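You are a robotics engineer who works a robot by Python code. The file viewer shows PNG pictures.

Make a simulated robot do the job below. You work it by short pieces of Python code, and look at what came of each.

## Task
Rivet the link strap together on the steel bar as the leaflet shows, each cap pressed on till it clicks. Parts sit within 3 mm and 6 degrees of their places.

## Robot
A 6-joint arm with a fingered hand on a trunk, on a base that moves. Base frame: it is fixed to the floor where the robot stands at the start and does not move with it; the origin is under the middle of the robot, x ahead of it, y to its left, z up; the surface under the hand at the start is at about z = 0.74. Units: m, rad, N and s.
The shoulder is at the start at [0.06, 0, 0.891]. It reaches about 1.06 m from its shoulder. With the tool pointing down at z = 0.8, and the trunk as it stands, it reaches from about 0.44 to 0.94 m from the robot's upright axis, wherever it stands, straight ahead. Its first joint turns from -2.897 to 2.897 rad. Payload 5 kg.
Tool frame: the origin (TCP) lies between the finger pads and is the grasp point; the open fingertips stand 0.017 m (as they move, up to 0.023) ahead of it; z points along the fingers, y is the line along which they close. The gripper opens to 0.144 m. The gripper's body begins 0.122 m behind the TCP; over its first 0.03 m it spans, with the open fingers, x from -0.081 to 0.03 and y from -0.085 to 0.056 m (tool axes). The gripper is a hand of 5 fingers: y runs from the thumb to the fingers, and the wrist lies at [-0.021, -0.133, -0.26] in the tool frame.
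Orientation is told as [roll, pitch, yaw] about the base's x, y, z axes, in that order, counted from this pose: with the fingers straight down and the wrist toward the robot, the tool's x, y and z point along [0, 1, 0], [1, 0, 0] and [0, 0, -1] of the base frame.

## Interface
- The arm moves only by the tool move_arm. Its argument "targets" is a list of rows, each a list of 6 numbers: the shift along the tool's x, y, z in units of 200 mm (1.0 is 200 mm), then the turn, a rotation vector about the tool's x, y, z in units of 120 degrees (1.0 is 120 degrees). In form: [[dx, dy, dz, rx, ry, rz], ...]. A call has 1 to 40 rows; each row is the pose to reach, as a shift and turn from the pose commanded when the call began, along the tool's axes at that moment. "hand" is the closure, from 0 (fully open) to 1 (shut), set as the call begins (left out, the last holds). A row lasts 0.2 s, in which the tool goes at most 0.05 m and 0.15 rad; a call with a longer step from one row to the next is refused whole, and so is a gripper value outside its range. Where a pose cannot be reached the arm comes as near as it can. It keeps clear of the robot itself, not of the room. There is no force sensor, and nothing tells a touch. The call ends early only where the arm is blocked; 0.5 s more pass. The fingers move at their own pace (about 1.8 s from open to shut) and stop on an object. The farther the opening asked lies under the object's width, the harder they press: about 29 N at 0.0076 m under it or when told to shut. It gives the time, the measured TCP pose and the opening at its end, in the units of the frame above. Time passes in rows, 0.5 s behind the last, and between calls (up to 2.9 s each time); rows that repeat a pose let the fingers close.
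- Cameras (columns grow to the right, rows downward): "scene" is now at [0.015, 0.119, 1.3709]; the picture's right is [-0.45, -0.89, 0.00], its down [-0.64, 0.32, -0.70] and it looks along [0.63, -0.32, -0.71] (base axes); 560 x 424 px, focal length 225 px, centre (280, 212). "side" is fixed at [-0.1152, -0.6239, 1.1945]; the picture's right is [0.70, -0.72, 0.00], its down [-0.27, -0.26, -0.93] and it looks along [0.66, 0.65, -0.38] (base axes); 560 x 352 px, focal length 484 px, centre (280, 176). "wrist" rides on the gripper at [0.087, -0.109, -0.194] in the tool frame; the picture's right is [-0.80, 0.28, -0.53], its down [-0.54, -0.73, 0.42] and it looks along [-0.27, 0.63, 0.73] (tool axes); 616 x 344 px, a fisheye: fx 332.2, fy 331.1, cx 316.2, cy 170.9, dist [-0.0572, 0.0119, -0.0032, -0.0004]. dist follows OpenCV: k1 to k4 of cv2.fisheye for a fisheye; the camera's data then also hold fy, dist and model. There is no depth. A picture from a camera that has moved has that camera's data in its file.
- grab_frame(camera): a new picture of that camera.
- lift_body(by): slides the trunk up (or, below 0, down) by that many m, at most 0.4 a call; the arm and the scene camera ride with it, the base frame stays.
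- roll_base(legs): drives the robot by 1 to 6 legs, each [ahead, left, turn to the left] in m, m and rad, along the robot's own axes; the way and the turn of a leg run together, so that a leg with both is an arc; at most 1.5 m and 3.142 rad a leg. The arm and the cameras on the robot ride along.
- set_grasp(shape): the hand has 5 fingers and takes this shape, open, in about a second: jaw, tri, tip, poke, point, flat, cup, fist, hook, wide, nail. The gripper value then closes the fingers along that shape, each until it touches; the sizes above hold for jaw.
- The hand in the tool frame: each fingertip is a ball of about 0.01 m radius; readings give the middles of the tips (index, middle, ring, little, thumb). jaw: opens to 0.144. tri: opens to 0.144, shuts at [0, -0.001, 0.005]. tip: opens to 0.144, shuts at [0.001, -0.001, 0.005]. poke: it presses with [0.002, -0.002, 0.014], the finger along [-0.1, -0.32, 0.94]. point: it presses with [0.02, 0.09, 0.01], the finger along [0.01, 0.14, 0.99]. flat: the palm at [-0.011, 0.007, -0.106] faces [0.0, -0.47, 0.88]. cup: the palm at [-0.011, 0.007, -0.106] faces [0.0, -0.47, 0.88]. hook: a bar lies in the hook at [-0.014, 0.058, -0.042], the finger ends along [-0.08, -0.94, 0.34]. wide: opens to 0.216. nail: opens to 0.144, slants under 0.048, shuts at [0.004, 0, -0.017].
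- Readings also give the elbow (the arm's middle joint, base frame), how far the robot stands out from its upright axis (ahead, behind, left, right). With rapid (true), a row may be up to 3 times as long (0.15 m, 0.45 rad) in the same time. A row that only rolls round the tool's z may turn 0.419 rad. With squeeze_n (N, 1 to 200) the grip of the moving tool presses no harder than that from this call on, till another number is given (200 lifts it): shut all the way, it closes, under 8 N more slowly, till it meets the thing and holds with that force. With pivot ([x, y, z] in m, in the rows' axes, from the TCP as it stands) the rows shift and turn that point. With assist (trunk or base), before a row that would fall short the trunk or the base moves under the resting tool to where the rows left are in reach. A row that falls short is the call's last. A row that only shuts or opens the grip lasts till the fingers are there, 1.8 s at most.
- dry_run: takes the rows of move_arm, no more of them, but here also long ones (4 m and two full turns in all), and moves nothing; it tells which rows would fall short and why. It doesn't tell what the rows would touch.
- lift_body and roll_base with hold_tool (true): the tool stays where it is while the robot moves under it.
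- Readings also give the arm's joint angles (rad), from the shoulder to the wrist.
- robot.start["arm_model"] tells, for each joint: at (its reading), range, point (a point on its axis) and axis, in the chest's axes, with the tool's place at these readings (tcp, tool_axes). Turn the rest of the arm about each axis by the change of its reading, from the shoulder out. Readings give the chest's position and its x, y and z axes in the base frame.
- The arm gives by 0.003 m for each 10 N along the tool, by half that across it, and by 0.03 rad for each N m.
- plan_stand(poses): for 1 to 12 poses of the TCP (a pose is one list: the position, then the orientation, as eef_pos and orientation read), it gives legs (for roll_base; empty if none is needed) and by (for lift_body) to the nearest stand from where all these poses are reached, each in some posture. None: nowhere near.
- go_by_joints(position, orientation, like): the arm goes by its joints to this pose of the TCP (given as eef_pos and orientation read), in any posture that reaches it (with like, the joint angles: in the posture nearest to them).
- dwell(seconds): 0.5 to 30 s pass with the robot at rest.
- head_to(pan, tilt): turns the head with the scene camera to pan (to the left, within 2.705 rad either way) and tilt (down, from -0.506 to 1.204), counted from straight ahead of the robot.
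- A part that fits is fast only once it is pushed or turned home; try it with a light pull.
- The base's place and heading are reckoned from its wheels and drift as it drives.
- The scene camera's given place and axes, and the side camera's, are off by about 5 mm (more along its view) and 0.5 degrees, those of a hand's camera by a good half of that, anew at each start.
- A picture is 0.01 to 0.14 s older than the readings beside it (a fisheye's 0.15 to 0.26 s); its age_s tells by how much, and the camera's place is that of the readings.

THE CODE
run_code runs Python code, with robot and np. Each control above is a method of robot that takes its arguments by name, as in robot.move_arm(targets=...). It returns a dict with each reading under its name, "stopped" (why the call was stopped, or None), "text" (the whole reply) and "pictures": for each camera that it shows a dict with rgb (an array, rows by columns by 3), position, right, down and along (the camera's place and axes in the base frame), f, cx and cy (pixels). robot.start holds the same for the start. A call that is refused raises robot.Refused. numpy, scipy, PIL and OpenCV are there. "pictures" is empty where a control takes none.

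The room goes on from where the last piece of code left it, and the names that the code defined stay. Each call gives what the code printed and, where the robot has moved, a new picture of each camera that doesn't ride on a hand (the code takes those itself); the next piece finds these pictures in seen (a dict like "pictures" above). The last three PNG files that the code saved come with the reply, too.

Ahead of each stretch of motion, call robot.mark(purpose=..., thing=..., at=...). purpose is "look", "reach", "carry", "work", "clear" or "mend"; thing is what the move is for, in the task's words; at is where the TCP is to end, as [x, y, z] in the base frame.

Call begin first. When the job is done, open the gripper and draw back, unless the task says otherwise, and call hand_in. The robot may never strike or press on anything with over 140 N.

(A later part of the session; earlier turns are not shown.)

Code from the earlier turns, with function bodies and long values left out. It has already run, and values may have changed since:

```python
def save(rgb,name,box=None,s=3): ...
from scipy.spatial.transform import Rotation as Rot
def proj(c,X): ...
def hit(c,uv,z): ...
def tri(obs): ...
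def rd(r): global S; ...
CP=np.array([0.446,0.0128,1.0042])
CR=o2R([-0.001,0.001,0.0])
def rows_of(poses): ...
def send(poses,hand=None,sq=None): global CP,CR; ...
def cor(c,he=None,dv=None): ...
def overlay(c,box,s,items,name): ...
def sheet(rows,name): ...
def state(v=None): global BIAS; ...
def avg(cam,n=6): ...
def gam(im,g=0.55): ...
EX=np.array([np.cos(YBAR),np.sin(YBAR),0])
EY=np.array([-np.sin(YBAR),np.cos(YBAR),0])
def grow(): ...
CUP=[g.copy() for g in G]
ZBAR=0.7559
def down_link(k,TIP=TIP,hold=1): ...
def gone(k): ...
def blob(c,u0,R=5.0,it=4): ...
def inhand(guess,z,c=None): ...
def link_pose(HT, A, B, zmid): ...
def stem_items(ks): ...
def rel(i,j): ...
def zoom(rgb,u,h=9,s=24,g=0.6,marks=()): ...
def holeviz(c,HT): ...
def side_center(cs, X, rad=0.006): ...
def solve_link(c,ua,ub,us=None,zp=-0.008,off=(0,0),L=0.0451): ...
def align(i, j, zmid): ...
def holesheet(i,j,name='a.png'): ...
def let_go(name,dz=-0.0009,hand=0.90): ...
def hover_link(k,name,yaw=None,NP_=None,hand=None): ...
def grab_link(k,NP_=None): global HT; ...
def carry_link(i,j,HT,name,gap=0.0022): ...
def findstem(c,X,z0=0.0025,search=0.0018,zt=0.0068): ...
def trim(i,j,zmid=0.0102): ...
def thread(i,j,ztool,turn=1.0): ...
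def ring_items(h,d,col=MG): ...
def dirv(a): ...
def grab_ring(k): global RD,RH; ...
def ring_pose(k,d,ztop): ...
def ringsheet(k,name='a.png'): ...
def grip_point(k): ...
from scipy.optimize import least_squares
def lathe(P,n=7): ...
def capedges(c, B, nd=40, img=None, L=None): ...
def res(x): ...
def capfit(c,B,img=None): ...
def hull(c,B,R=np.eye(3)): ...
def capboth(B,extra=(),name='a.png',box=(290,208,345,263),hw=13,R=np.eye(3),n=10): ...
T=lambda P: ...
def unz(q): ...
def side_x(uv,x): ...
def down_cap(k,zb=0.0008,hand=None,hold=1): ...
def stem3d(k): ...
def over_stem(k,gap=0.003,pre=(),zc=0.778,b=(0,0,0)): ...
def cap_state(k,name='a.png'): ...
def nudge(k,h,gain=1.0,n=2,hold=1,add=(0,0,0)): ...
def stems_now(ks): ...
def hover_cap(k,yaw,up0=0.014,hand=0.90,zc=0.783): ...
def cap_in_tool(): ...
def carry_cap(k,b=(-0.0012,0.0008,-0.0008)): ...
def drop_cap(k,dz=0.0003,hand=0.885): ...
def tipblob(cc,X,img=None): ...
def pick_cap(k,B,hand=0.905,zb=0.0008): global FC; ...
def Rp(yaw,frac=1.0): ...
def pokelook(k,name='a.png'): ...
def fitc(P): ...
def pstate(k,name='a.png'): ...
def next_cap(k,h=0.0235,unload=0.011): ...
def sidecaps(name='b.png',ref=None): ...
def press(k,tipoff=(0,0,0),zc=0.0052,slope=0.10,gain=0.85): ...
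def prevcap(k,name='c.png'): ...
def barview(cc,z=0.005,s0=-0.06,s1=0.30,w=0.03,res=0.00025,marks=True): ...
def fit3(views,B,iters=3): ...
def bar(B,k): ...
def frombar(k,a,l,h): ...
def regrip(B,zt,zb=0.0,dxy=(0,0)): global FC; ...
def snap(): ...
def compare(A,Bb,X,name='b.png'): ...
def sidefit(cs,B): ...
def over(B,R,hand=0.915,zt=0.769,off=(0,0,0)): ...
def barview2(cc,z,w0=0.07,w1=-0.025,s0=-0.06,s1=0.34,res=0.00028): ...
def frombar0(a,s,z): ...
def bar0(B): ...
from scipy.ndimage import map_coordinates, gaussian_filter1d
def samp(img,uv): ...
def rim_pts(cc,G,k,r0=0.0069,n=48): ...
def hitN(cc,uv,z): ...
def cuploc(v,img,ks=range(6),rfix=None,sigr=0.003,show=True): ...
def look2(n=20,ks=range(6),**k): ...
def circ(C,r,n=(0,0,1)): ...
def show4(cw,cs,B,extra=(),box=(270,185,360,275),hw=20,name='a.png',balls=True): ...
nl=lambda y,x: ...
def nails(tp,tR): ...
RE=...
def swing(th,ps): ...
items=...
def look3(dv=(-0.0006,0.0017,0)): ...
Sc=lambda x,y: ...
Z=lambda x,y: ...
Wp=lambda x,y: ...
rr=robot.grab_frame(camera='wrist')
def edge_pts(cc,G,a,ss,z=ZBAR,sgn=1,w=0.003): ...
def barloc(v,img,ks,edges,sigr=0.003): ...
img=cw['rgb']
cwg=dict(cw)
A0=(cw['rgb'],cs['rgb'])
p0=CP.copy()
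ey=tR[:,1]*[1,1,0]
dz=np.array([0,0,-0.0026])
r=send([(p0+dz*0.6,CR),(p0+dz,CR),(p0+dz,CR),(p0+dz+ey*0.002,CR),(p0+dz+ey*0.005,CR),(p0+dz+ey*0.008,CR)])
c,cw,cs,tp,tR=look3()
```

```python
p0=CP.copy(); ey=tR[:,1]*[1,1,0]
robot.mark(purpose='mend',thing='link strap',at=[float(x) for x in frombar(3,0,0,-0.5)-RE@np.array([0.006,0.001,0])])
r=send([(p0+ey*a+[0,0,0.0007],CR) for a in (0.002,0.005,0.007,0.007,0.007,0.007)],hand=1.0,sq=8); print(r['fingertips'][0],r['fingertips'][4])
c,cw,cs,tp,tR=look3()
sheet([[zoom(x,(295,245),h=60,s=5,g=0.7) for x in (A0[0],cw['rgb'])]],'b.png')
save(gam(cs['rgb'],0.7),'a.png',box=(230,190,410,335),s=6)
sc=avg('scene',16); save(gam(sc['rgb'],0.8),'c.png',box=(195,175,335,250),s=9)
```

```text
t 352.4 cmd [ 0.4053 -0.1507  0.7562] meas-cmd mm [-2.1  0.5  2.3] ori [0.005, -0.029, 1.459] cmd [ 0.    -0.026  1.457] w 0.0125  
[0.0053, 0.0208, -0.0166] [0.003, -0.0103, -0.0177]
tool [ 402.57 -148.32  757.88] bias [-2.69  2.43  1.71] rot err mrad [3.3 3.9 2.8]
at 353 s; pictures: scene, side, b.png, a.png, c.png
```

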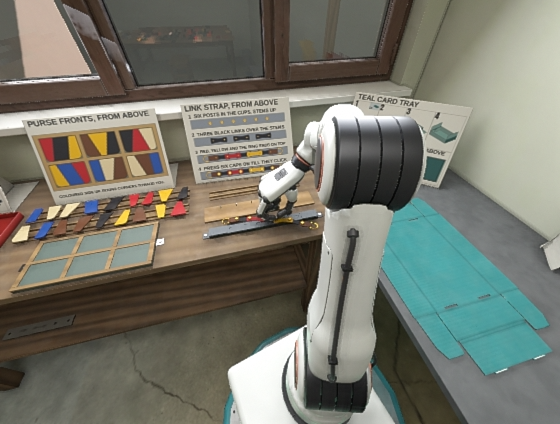

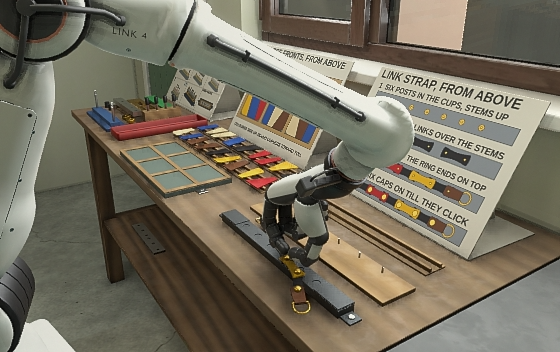

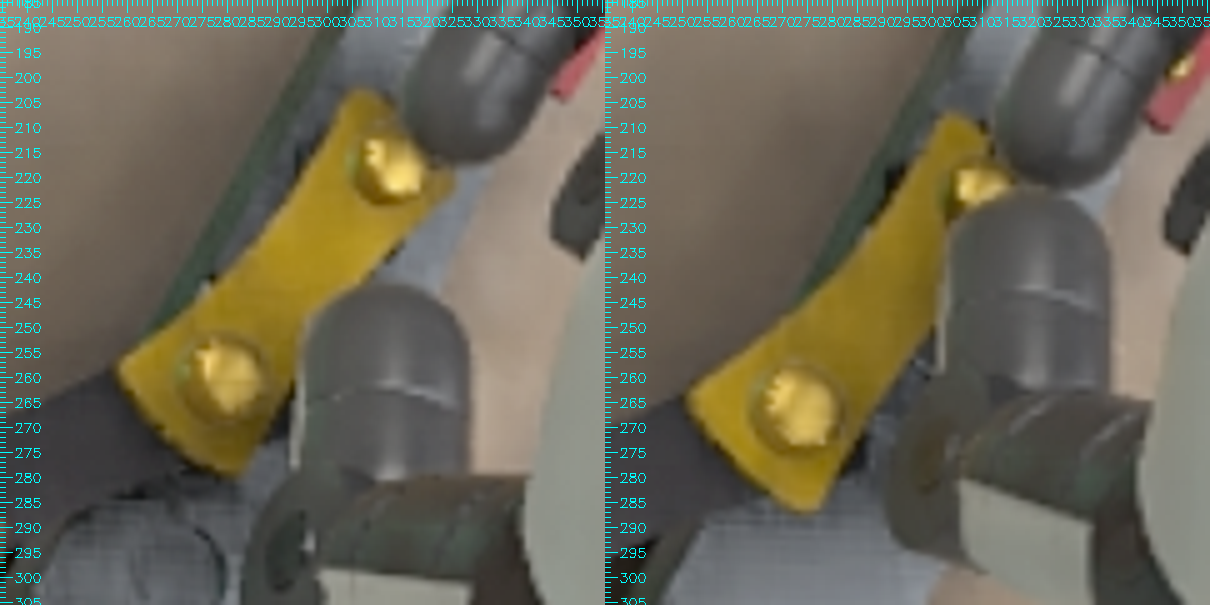

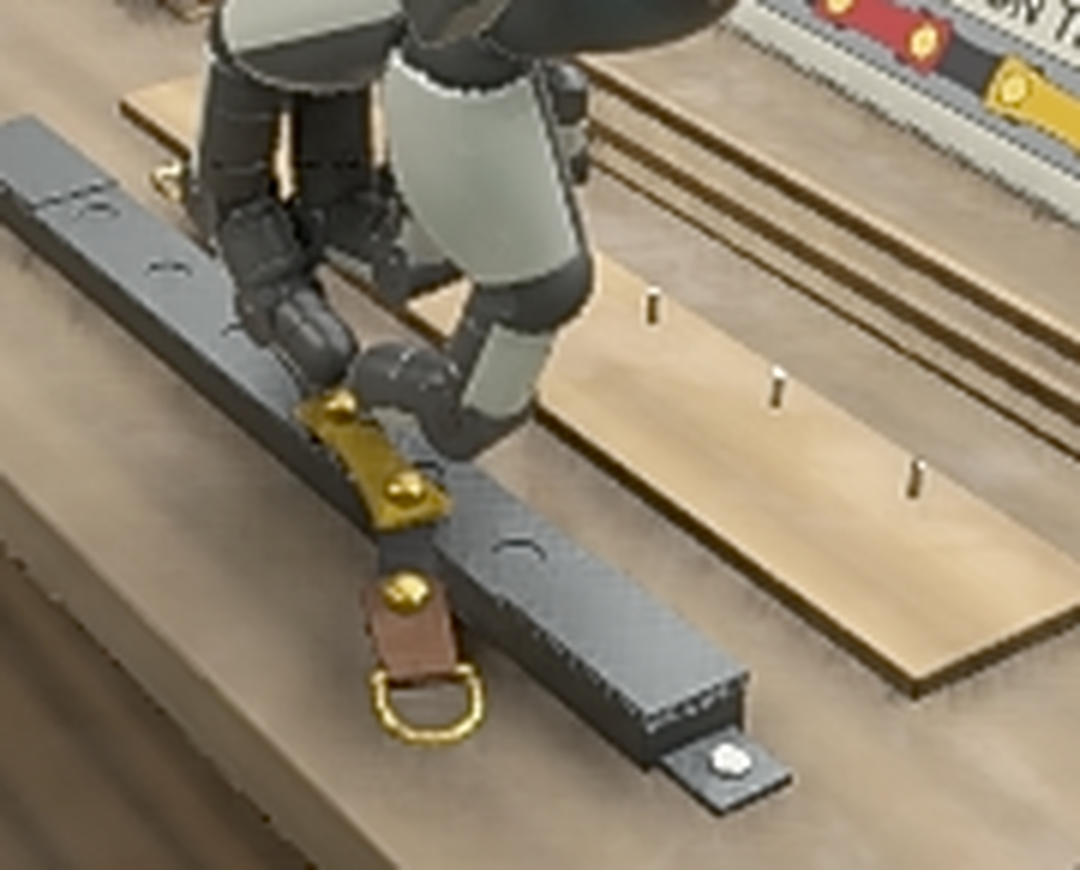

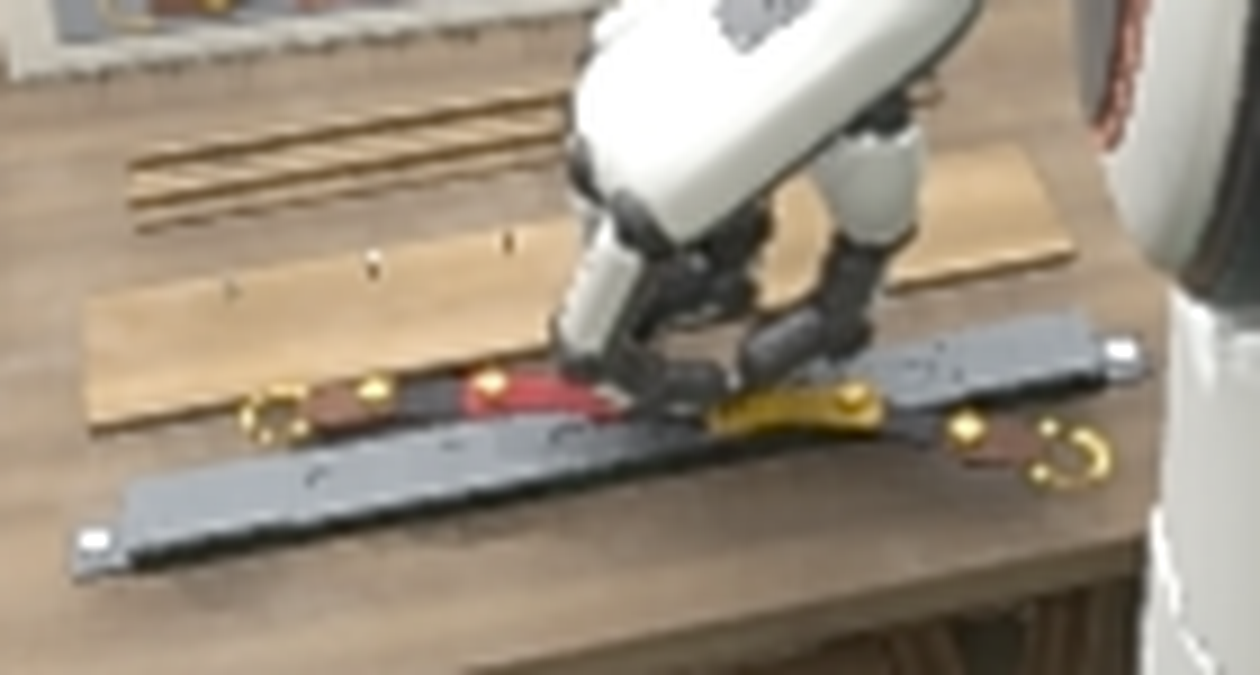

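```python
c,cw,cs,tp,tR=look3(dv=(-0.001,0.002,0)); sc=avg('scene',30)
EDG=[(-16,np.arange(-10,110,8),ZBAR,1),(16,np.arange(-10,5,5),ZBAR,-1),(-16,np.arange(245,280,5),ZBAR+.0025,1),(16,np.arange(245,280,5),ZBAR+.0025,-1)]
barloc(c,cw['rgb'],[0,5],EDG); tp,tR=state(); img=cw['rgb']; cw=dict(cor(c)); cw['rgb']=img
cwg=dict(cw); cwg['rgb']=gam(cw['rgb'],0.75); overlay(cwg,(110,60,410,344),3.6,items,'b.png')
sheet([[zoom(cs['rgb'],(291,270),h=30,s=16,g=0.65)]],'a.png')
print(S.get('joints'),[k for k in S if k not in ('pictures','text')])
```

```text
tool [ 402.89 -147.13  756.88] bias [-2.37  3.62  0.7 ] rot err mrad [2.3 1.9 0.6]
dv [-1.77  1.55  0.36 -0.89  0.05 -2.8 ] [(0, 16), (5, 21)] [15, 4] med 0.53 sd [0.59 0.43 0.8  2.31 2.76 1.33]
tool [ 402.4  -148.03  757.14] bias [-2.85  2.72  0.97] rot err mrad [ 1.4  1.9 -2.2]
None ['stopped', 't', 'eef_pos', 'orientation', 'width', 'shape', 'fingertips', 'joint angles', 'elbow', "joints allow a turn about the tool's z of", 'trunk travel left (down, up)', 'robot x, y, heading', 'stands out', 'chest position', 'chest axes', 'head pan, tilt', 'CP', 'CR']
at 353 s; pictures: b.png, a.png
```

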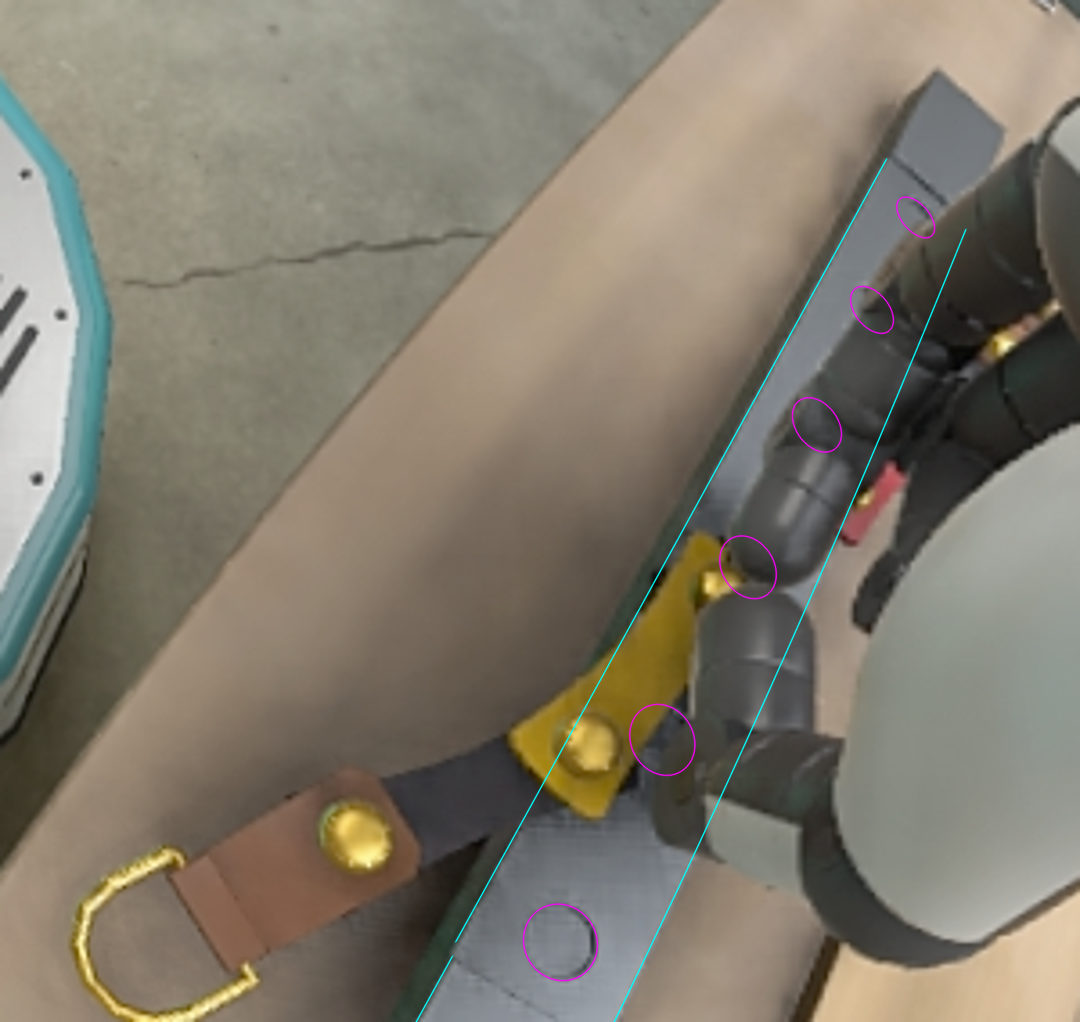

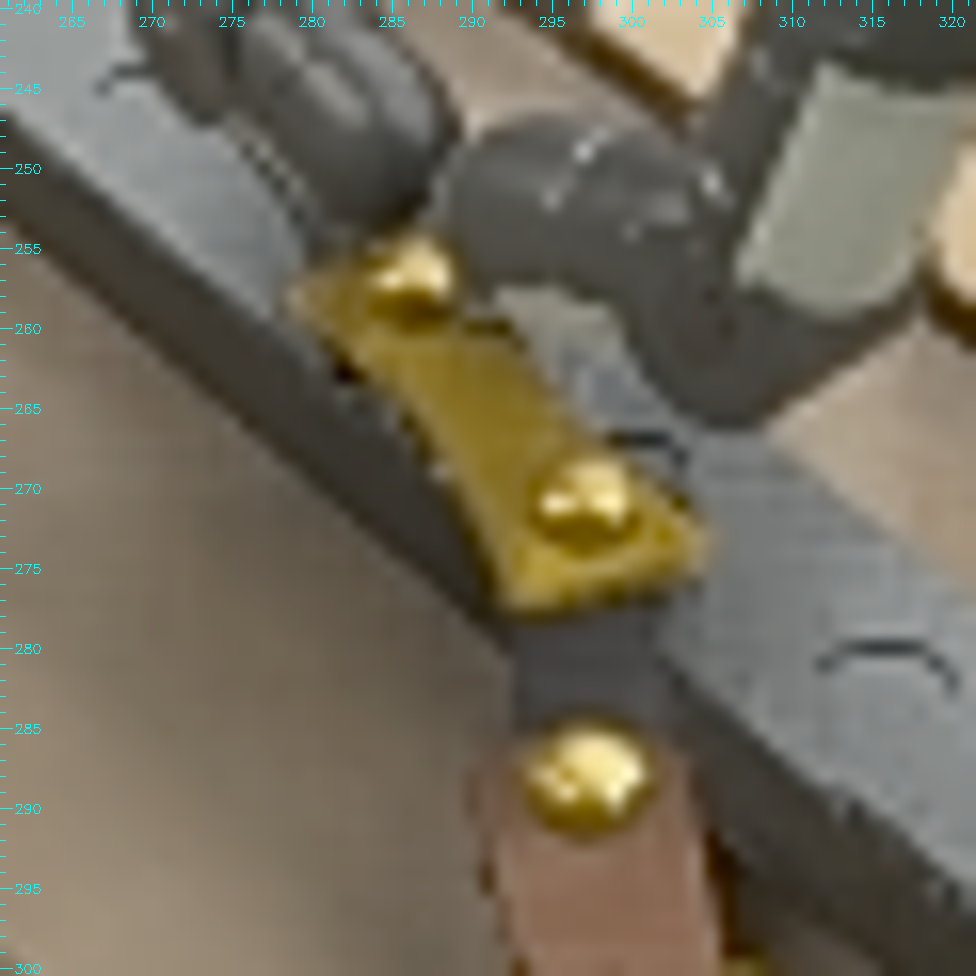

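```python
T={}
for n,a,b in [('cap4',(309.5,223),(286.2,257.3)),('cap5',(272.8,266.5),(297,271.3)),('cap6',(208.3,291.5),(297.2,288.5)),('index ball',(325.5,209.3),(283.6,248.2)),('thumb ball',(319.3,238.5),(294,252.7))]:
    X,e=tri([(cw,np.array(a)),(cs,np.array(b))]); T[n]=X; print(n,bar0(X),e,'tool',np.round(tR.T@(X-tp)*1000,1))
print(S['joint angles'],S["joints allow a turn about the tool's z of"])
save(gam(sc['rgb'],0.8),'c.png',box=(215,200,325,235),s=12)
sheet([[zoom(cw['rgb'],(318,222),h=28,s=14,g=0.65)]],'a.png')
```

```text
cap4 [ -5.63 149.66 764.1 ] [array([0.18, 0.77]), array([-0.32, -0.08])] tool [ 7.5  6.8 -6.8]
cap5 [-13.98 193.37 763.63] [array([0.32, 0.81]), array([-0.35, -0.03])] tool [ 20.7 -35.7  -7.4]
cap6 [-40.07 231.1  763.34] [array([0.49, 1.24]), array([-0.51, -0.03])] tool [ 50.8 -70.3  -8. ]
index ball [ -4.3  140.57 776.51] [array([0.  , 0.02]), array([-0.01, -0.  ])] tool [  5.2  16.  -18.9]
thumb ball [ -0.12 164.9  778.85] [array([0.12, 0.36]), array([-0.15, -0.02])] tool [  3.7  -8.6 -21.9]
[0.522, 0.255, 0.0, 1.808, 0.098, 1.709, -2.705] [1.396, -0.349]
at 353 s; pictures: c.png, a.png
```

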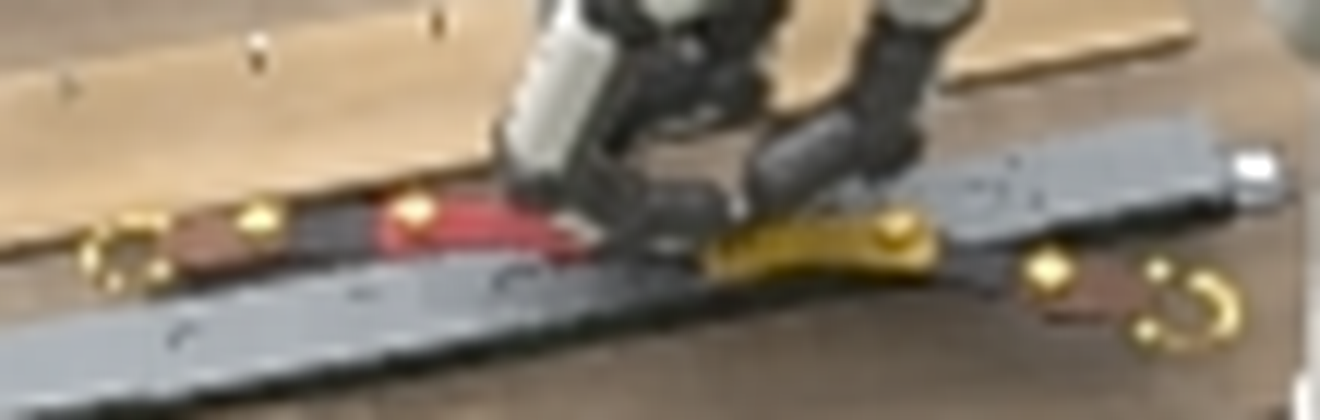

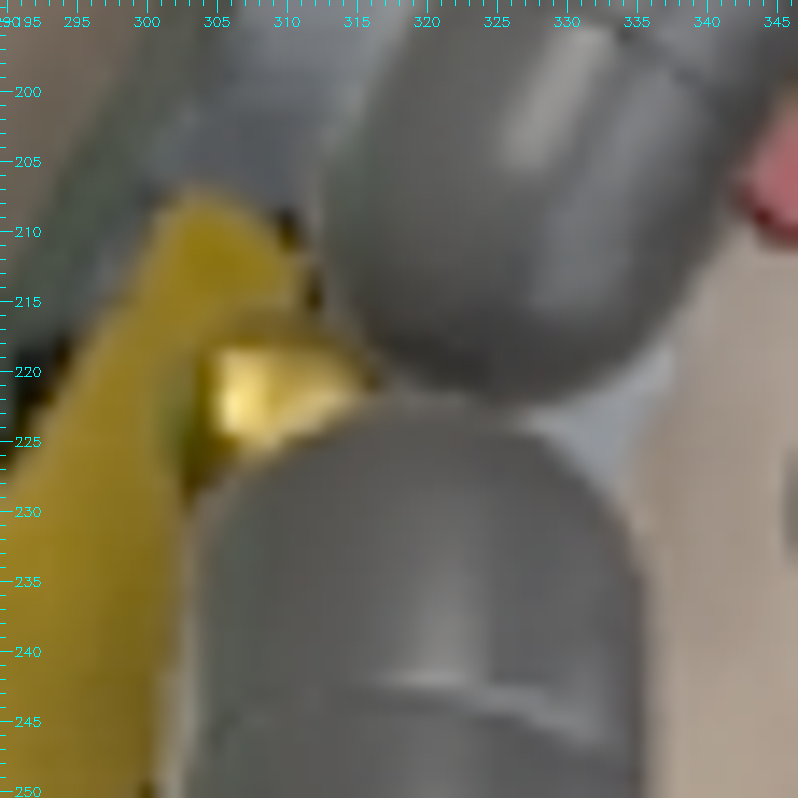

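```python
C4=T['cap4'].copy(); bias0=tp-CP; T0=tp.copy(); R00=CR.copy()
uu=-np.cos(np.radians(16))*EY-np.sin(np.radians(16))*EX; ax=np.cross([0,0,1],uu)
def hold_pose(th,ps,da=0,ds=0,dz=0):
    R=Rot.from_rotvec([0,0,np.radians(ps)]).as_matrix()@Rot.from_rotvec(ax*np.radians(th)).as_matrix()
    return (C4+(da*EX-ds*EY+np.array([0,0,dz]))*1e-3+R@(T0-C4)-bias0,R@R00)
for p in [(10,0,2,-3,11),(14,0,2,-3,15),(14,9,4,-10,15),(14,18,5.6,-14.7,15),(7,18,5.6,-14.7,6),(0,18,5.6,-14.7,-2)]:
    print(p,robot.dry_run(targets=rows_of([hold_pose(*p)]))['text'][:260].replace('\n',' | '))
```

```text
(10, 0, 2, -3, 11) every row is in reach | fingertips at the last pose, as now bent (base frame): [[0.404, -0.133, 0.787], [0.413, -0.167, 0.839], [0.435, -0.177, 0.849], [0.452, -0.181, 0.859], [0.403, -0.157, 0.784]]
(14, 0, 2, -3, 15) every row is in reach | fingertips at the last pose, as now bent (base frame): [[0.403, -0.134, 0.791], [0.411, -0.171, 0.841], [0.432, -0.182, 0.852], [0.449, -0.186, 0.862], [0.403, -0.158, 0.787]]
(14, 9, 4, -10, 15) every row is in reach | fingertips at the last pose, as now bent (base frame): [[0.406, -0.128, 0.791], [0.419, -0.162, 0.841], [0.442, -0.17, 0.852], [0.459, -0.172, 0.862], [0.409, -0.151, 0.787]]
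(14, 18, 5.6, -14.7, 15) would fall short: row 1 (row 1: joint 6 at its end (1 is at the shoulder); short by 0.008 m and 0.14 rad; another posture of the arm reaches the last pose; with assist the robot looks for a place from which the rows are in reach) | fingertips at the last pose, a
(7, 18, 5.6, -14.7, 6) every row is in reach | fingertips at the last pose, as now bent (base frame): [[0.408, -0.122, 0.781], [0.428, -0.148, 0.834], [0.451, -0.151, 0.845], [0.469, -0.148, 0.854], [0.414, -0.145, 0.78]]
(0, 18, 5.6, -14.7, -2) every row is in reach | fingertips at the last pose, as now bent (base frame): [[0.408, -0.12, 0.772], [0.429, -0.14, 0.828], [0.453, -0.141, 0.837], [0.471, -0.138, 0.846], [0.415, -0.143, 0.774]]
at 353 s; pictures: scene, side
```

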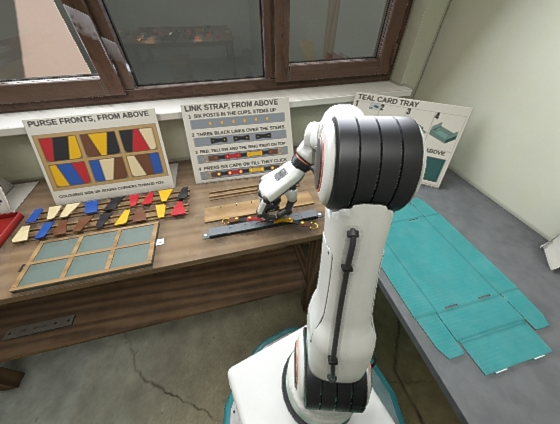

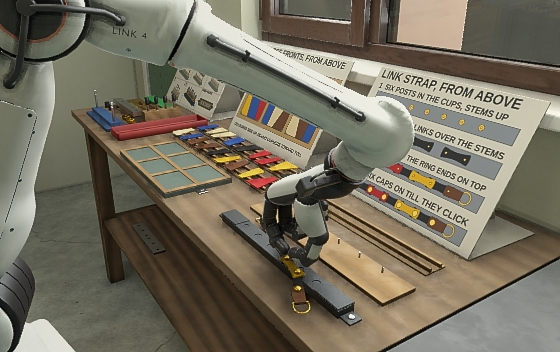

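```python
P=[hold_pose(10*f,0,2.5*g,-3*g,12*g) for f,g in [(0.05,0.12),(0.17,0.25),(0.33,0.4),(0.5,0.55),(0.67,0.7),(0.83,0.85),(0.95,0.96),(1,1),(1,1)]]
r=send(P); print(r['fingertips'][0],r['fingertips'][4])
c,cw,cs,tp,tR=look3(dv=(-0.0012,0.0018,0))
cwg=dict(cw); cwg['rgb']=gam(cw['rgb'],0.75); overlay(cwg,(110,60,410,344),3.6,items,'b.png')
save(gam(cs['rgb'],0.7),'a.png',box=(230,190,410,335),s=6)
sc=avg('scene',16); save(gam(sc['rgb'],0.8),'c.png',box=(195,175,335,250),s=9)
```

```text
t 354.8 cmd [ 0.409  -0.1473  0.7677] meas-cmd mm [-0.1  0.2  0.7] ori [-0.064, -0.189, 1.465] cmd [-0.068 -0.187  1.465] w 0.0052  
[0.0049, 0.0174, -0.0157] [0.0032, -0.0058, -0.019]
tool [ 405.9  -144.77  767.5 ] bias [-3.08  2.52 -0.21] rot err mrad [0.9 2.6 3.4]
at 355 s; pictures: scene, side, b.png, a.png, c.png
```

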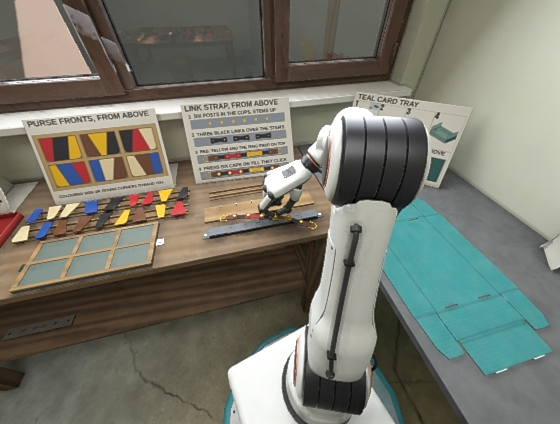

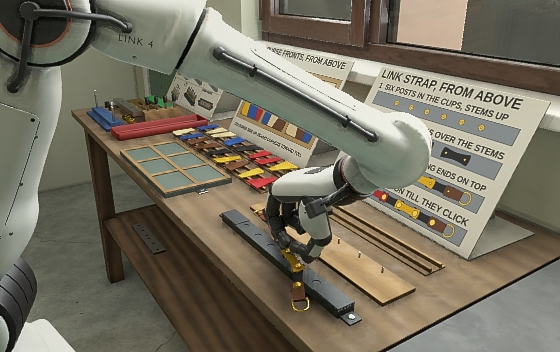

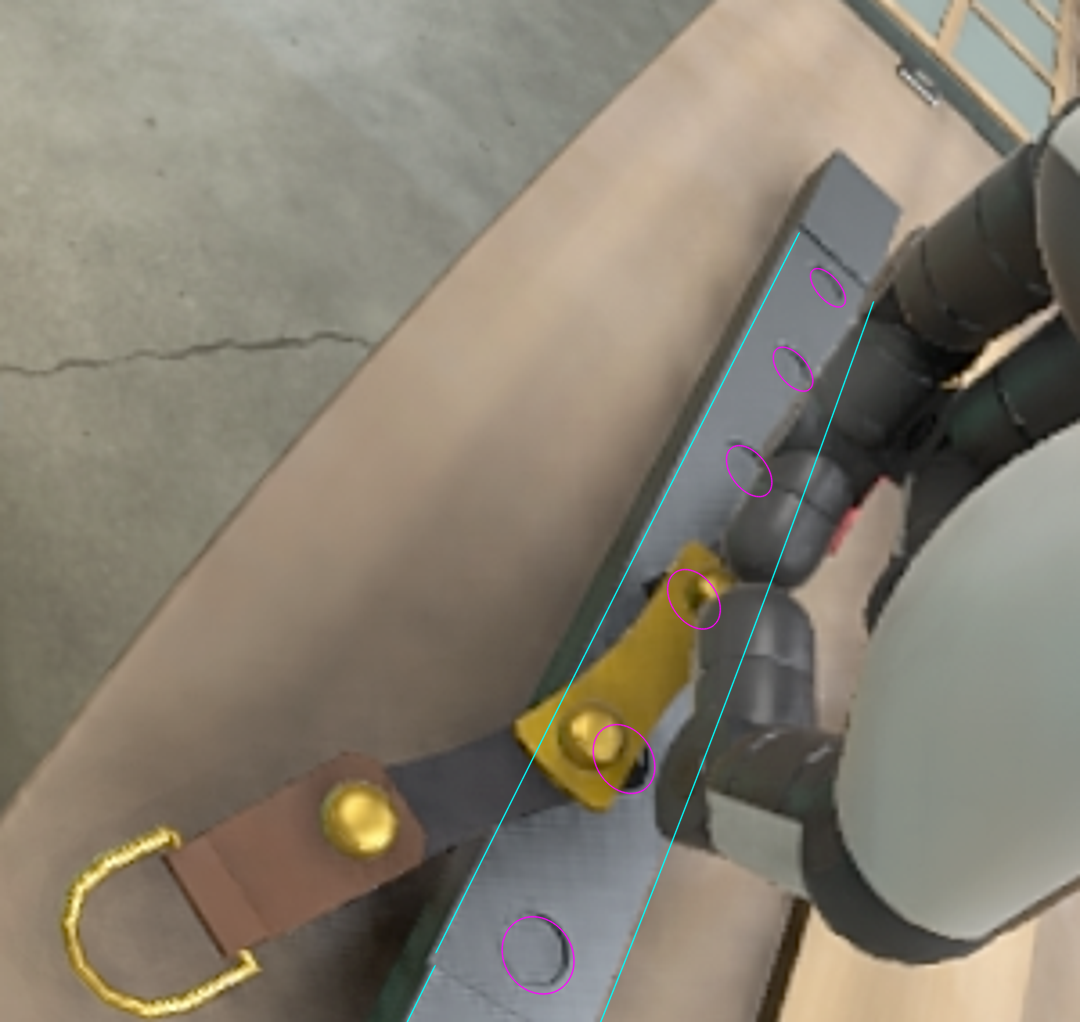

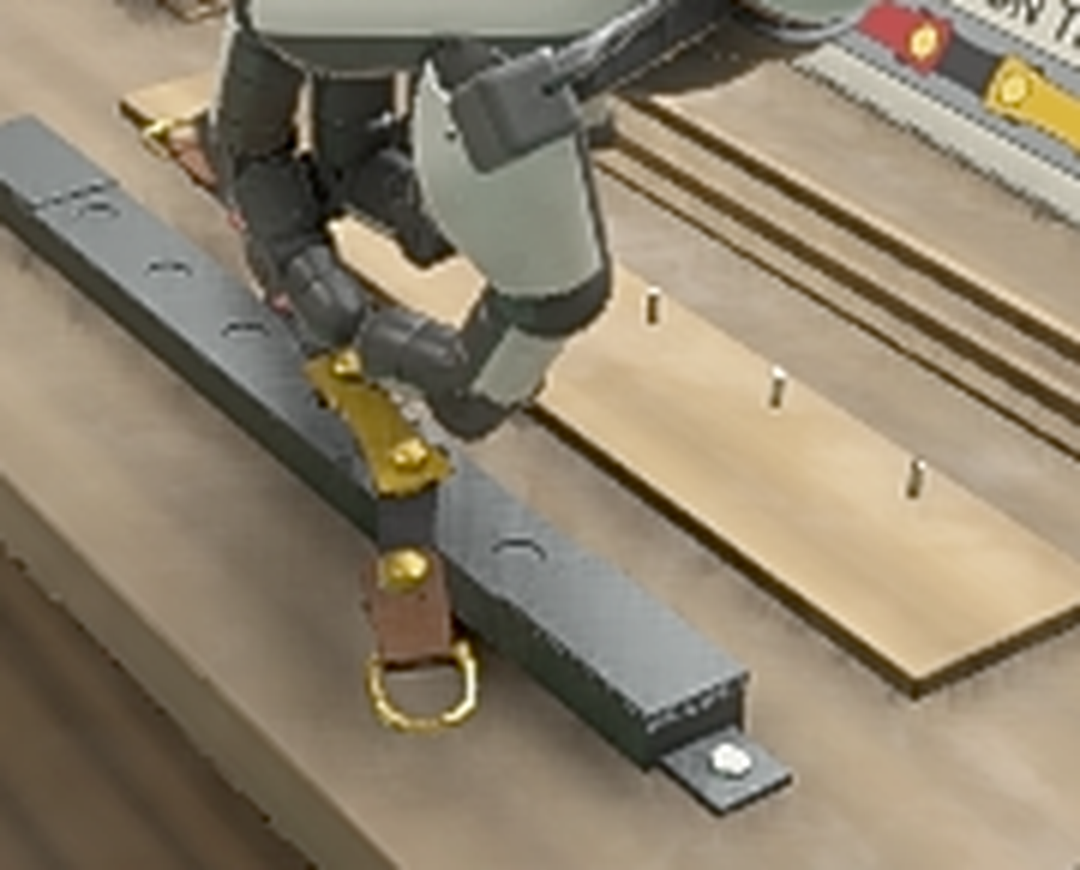

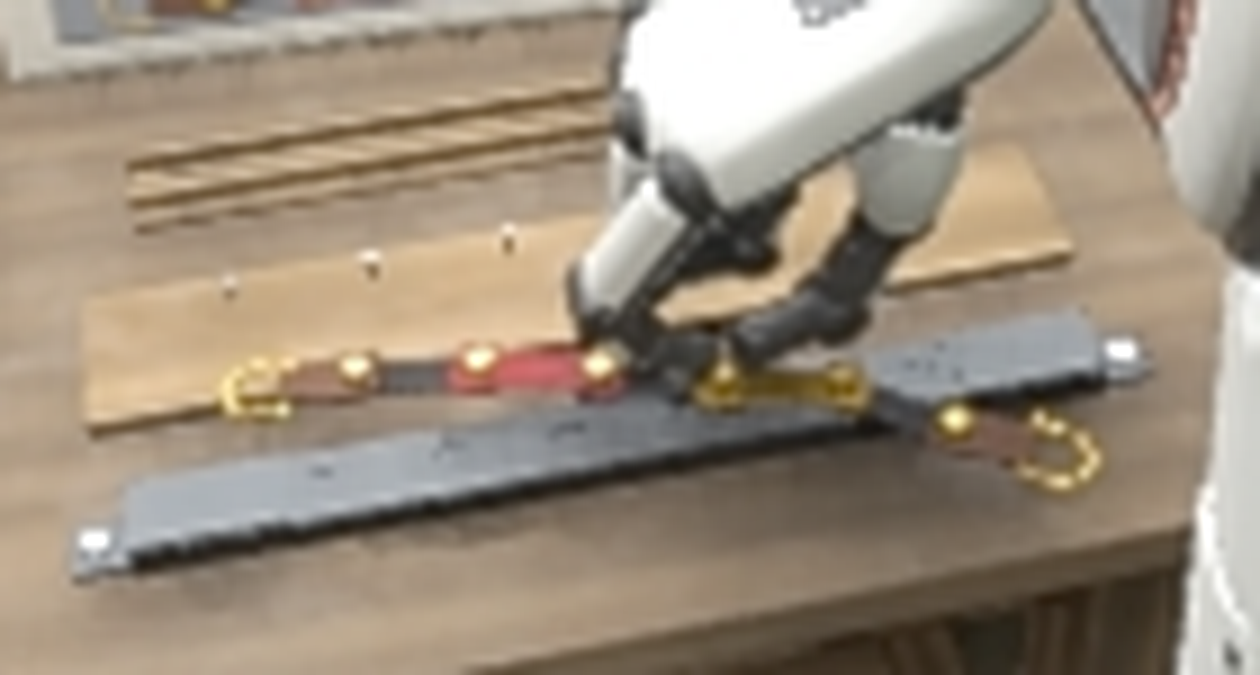

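```python
c,cw,cs,tp,tR=look3(dv=(-0.0012,0.0018,0)); sc=avg('scene',30)
barloc(c,cw['rgb'],[0,1,5],[(-16,np.arange(-10,110,8),ZBAR,1),(16,np.arange(-10,5,5),ZBAR,-1),(16,np.arange(245,275,5),ZBAR+.0025,-1)]); tp,tR=state(); img=cw['rgb']; cw=dict(cor(c)); cw['rgb']=img
Z=lambda x,y:np.array([230+x/6-.5,190+y/6-.5+0.3]); Wp=lambda x,y:np.array([110+x/3.6-.5,60+y/3.6-.5]); Sc=lambda x,y:np.array([195+x/9-.5+0.1,175+y/9-.5-1.15])
T={}
for n,a,b in [('cap4',Wp(715,595),Z(343,365)),('cap5',Wp(593,735),Z(408,455)),('cap6',Wp(360,820),Z(404,570)),('R ring near root',Wp(168,836),Z(374,657)),('R ring far root',Wp(250,960),Z(462,648))]:
    X,e=tri([(cw,a),(cs,b)]); T[n]=X; print(n,bar0(X),e)
for n,a,b in [('L ring near root',Sc(283,410),Z(162,150)),('L ring tip',Sc(226,392),Z(158,123))]:
    X,e=tri([(sc,a),(cs,b)]); T[n]=X; print(n,bar0(X),e)
for z in (0.768,0.772,0.776): print(z,[list(map(float,bar0(hit(sc,Sc(*u),z))[:2])) for u in ((355,366),(480,359),(600,364),(718,382))])
sheet([[zoom(cs['rgb'],(260,215),h=14,s=24,g=0.7),zoom(sc['rgb'],(228,217),h=14,s=24,g=0.8)]],'a.png')
```

```text
tool [ 405.9  -144.77  767.5 ] bias [-3.08  2.52 -0.21] rot err mrad [0.9 2.6 3.4]
dv [-0.39  1.43  1.03 -2.39  1.22 -1.4 ] [(0, 19), (1, 21), (5, 21)] [15, 3] med 0.67 sd [0.66 0.33 0.93 2.4  3.07 1.28]
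tool [ 406.69 -145.69  768.08] bias [-2.29  1.6   0.37] rot err mrad [-1.5  3.9  2. ]
cap4 [ -3.26 148.91 775.44] [array([ 0.02, -0.53]), array([0.19, 0.12])]
cap5 [-12.52 192.4  773.3 ] [array([0.2 , 0.89]), array([-0.34, -0.1 ])]
cap6 [-38.75 228.76 768.14] [array([0.19, 0.69]), array([-0.26, -0.06])]
R ring near root [-61.16 248.48 763.  ] [array([0.15, 0.64]), array([-0.23, -0.06])]
R ring far root [-41.41 257.24 763.15] [array([0.41, 1.  ]), array([-0.39, -0.03])]
L ring near root [ 31.86 -12.7  763.44] [array([-0.04, -0.24]), array([-0.26,  0.33])]
L ring tip [ 43.43 -32.81 763.61] [array([0.06, 0.32]), array([ 0.33, -0.44])]
0.768 [[42.8, 16.06], [35.26, 62.76], [21.82, 106.76], [1.99, 148.32]]
0.772 [[38.79, 16.26], [31.3, 62.61], [17.96, 106.3], [-1.73, 147.56]]
0.776 [[34.77, 16.45], [27.34, 62.47], [14.1, 105.83], [-5.45, 146.8]]
at 355 s; pictures: a.png
```

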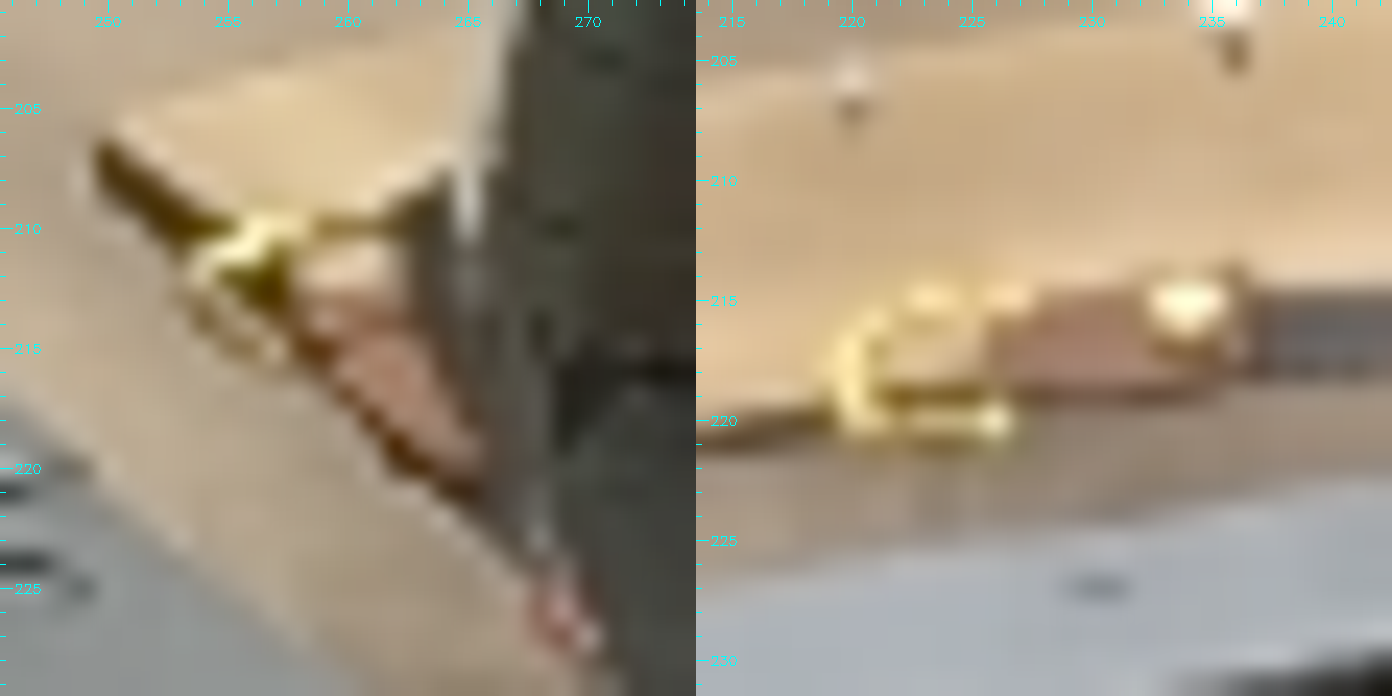

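```python
C4=T['cap4'].copy(); bias0=tp-CP; T0=tp.copy(); R00=CR.copy()
for p in [(0,14,3,-12,3),(0,16,3.3,-13.9,3),(0,18,3.3,-13.9,3),(-2,18,3.3,-13.9,3),(-3,20,3.3,-13.9,3),(-5,20,3.3,-13.9,0),(-6,22,3.3,-13.9,-6),(-9,22,3.3,-13.9,-12),(-10,24,3.3,-13.9,-12)]:
    print(p,robot.dry_run(targets=rows_of([hold_pose(*p)]))['text'][:130].replace('\n',' | '))
print(S['joint angles'],S["joints allow a turn about the tool's z of"])
```

```text
(0, 14, 3, -12, 3) every row is in reach | fingertips at the last pose, as now bent (base frame): [[0.408, -0.121, 0.789], [0.425, -0.153, 0.847], [0.4
(0, 16, 3.3, -13.9, 3) would fall short: row 1 (row 1: joint 6 at its end (1 is at the shoulder); short by 0.003 m and 0.07 rad; another posture of the a
(0, 18, 3.3, -13.9, 3) would fall short: row 1 (row 1: joint 6 at its end (1 is at the shoulder); short by 0.005 m and 0.105 rad; another posture of the 
(-2, 18, 3.3, -13.9, 3) would fall short: row 1 (row 1: joint 6 at its end (1 is at the shoulder); short by 0.001 m and 0.07 rad; another posture of the a
(-3, 20, 3.3, -13.9, 3) would fall short: row 1 (row 1: joint 6 at its end (1 is at the shoulder); short by 0.004 m and 0.105 rad; another posture of the 
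(-5, 20, 3.3, -13.9, 0) would fall short: row 1 (row 1: joint 6 at its end (1 is at the shoulder); short by 0.001 m and 0.052 rad; another posture of the 
(-6, 22, 3.3, -13.9, -6) would fall short: row 1 (row 1: joint 6 at its end (1 is at the shoulder); short by 0.002 m and 0.07 rad; another posture of the a
(-9, 22, 3.3, -13.9, -12) every row is in reach | fingertips at the last pose, as now bent (base frame): [[0.407, -0.118, 0.772], [0.43, -0.137, 0.833], [0.45
(-10, 24, 3.3, -13.9, -12) every row is in reach | fingertips at the last pose, as now bent (base frame): [[0.407, -0.118, 0.772], [0.43, -0.135, 0.833], [0.45
[0.593, 0.281, 0.0, 1.81, 0.178, 1.813, -2.88] [1.571, 0.0]
at 355 s; pictures: scene, side
```

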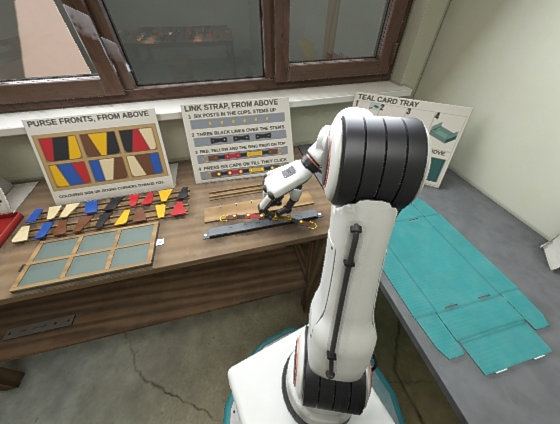

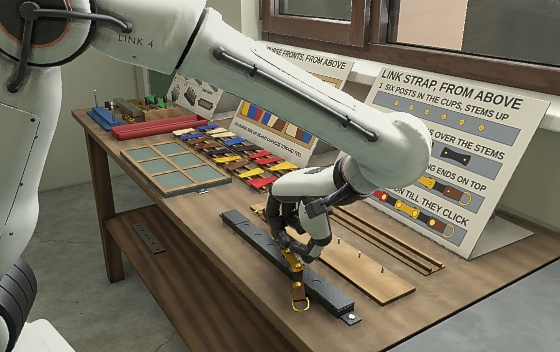

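```python
path=[(0,0.8,-0.7,-1,1),(0,2.6,-2.6,-3,2),(0,5,-5.4,-6,2.5),(0,7.6,-8.6,-9,2.5),(0,10,-11.6,-11.5,2.5),(-0.3,11.8,-13.6,-13,2.5),(-1.2,13,-14.6,-13.9,2.5),
      (-3,14,-13,-13.9,2),(-5,15.4,-9.5,-13.9,1),(-7,17,-5,-13.9,-1),(-8.6,18.4,-1,-13.9,-3.2),(-9.6,19.5,2,-13.9,-5.6),(-10,20,3.3,-13.9,-7.8),(-10,20,3.3,-13.9,-9),(-10,20,3.3,-13.9,-9)]
P=[hold_pose(*p) for p in path]
t_=robot.dry_run(targets=rows_of(P))['text']; print(t_[:200])
if t_.startswith('every'):
    r=send(P); print(r['fingertips'][0],r['fingertips'][4],r['joint angles'])
    c,cw,cs,tp,tR=look3(dv=(-0.0008,0.0016,0.0005))
    cwg=dict(cw); cwg['rgb']=gam(cw['rgb'],0.75); overlay(cwg,(110,60,410,344),3.6,items,'b.png')
    save(gam(cs['rgb'],0.7),'a.png',box=(215,185,395,330),s=6)
    sc=avg('scene',16); save(gam(sc['rgb'],0.8),'c.png',box=(195,175,335,250),s=9)
```

```text
every row is in reach
fingertips at the last pose, as now bent (base frame): [[0.408, -0.118, 0.775], [0.43, -0.137, 0.836], [0.453, -0.134, 0.846], [0.471, -0.132, 0.854], [0.415, -0.14, 0.777]]
t 358.1 cmd [ 0.4164 -0.1325  0.7589] meas-cmd mm [-0.5 -0.5 -0.2] ori [-0.001, -0.027, 1.8] cmd [ 0.    -0.026  1.806] w 0.0027  
[0.0052, 0.0161, -0.0158] [0.003, -0.0051, -0.0193] [0.422, 0.354, 0.0, 1.669, -0.098, 1.911, -2.962]
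tool [ 413.21 -130.29  759.8 ] bias [-3.21  2.25  0.89] rot err mrad [-0.4  1.1 -5.6]
at 363 s; pictures: scene, side, b.png, a.png, c.png
```

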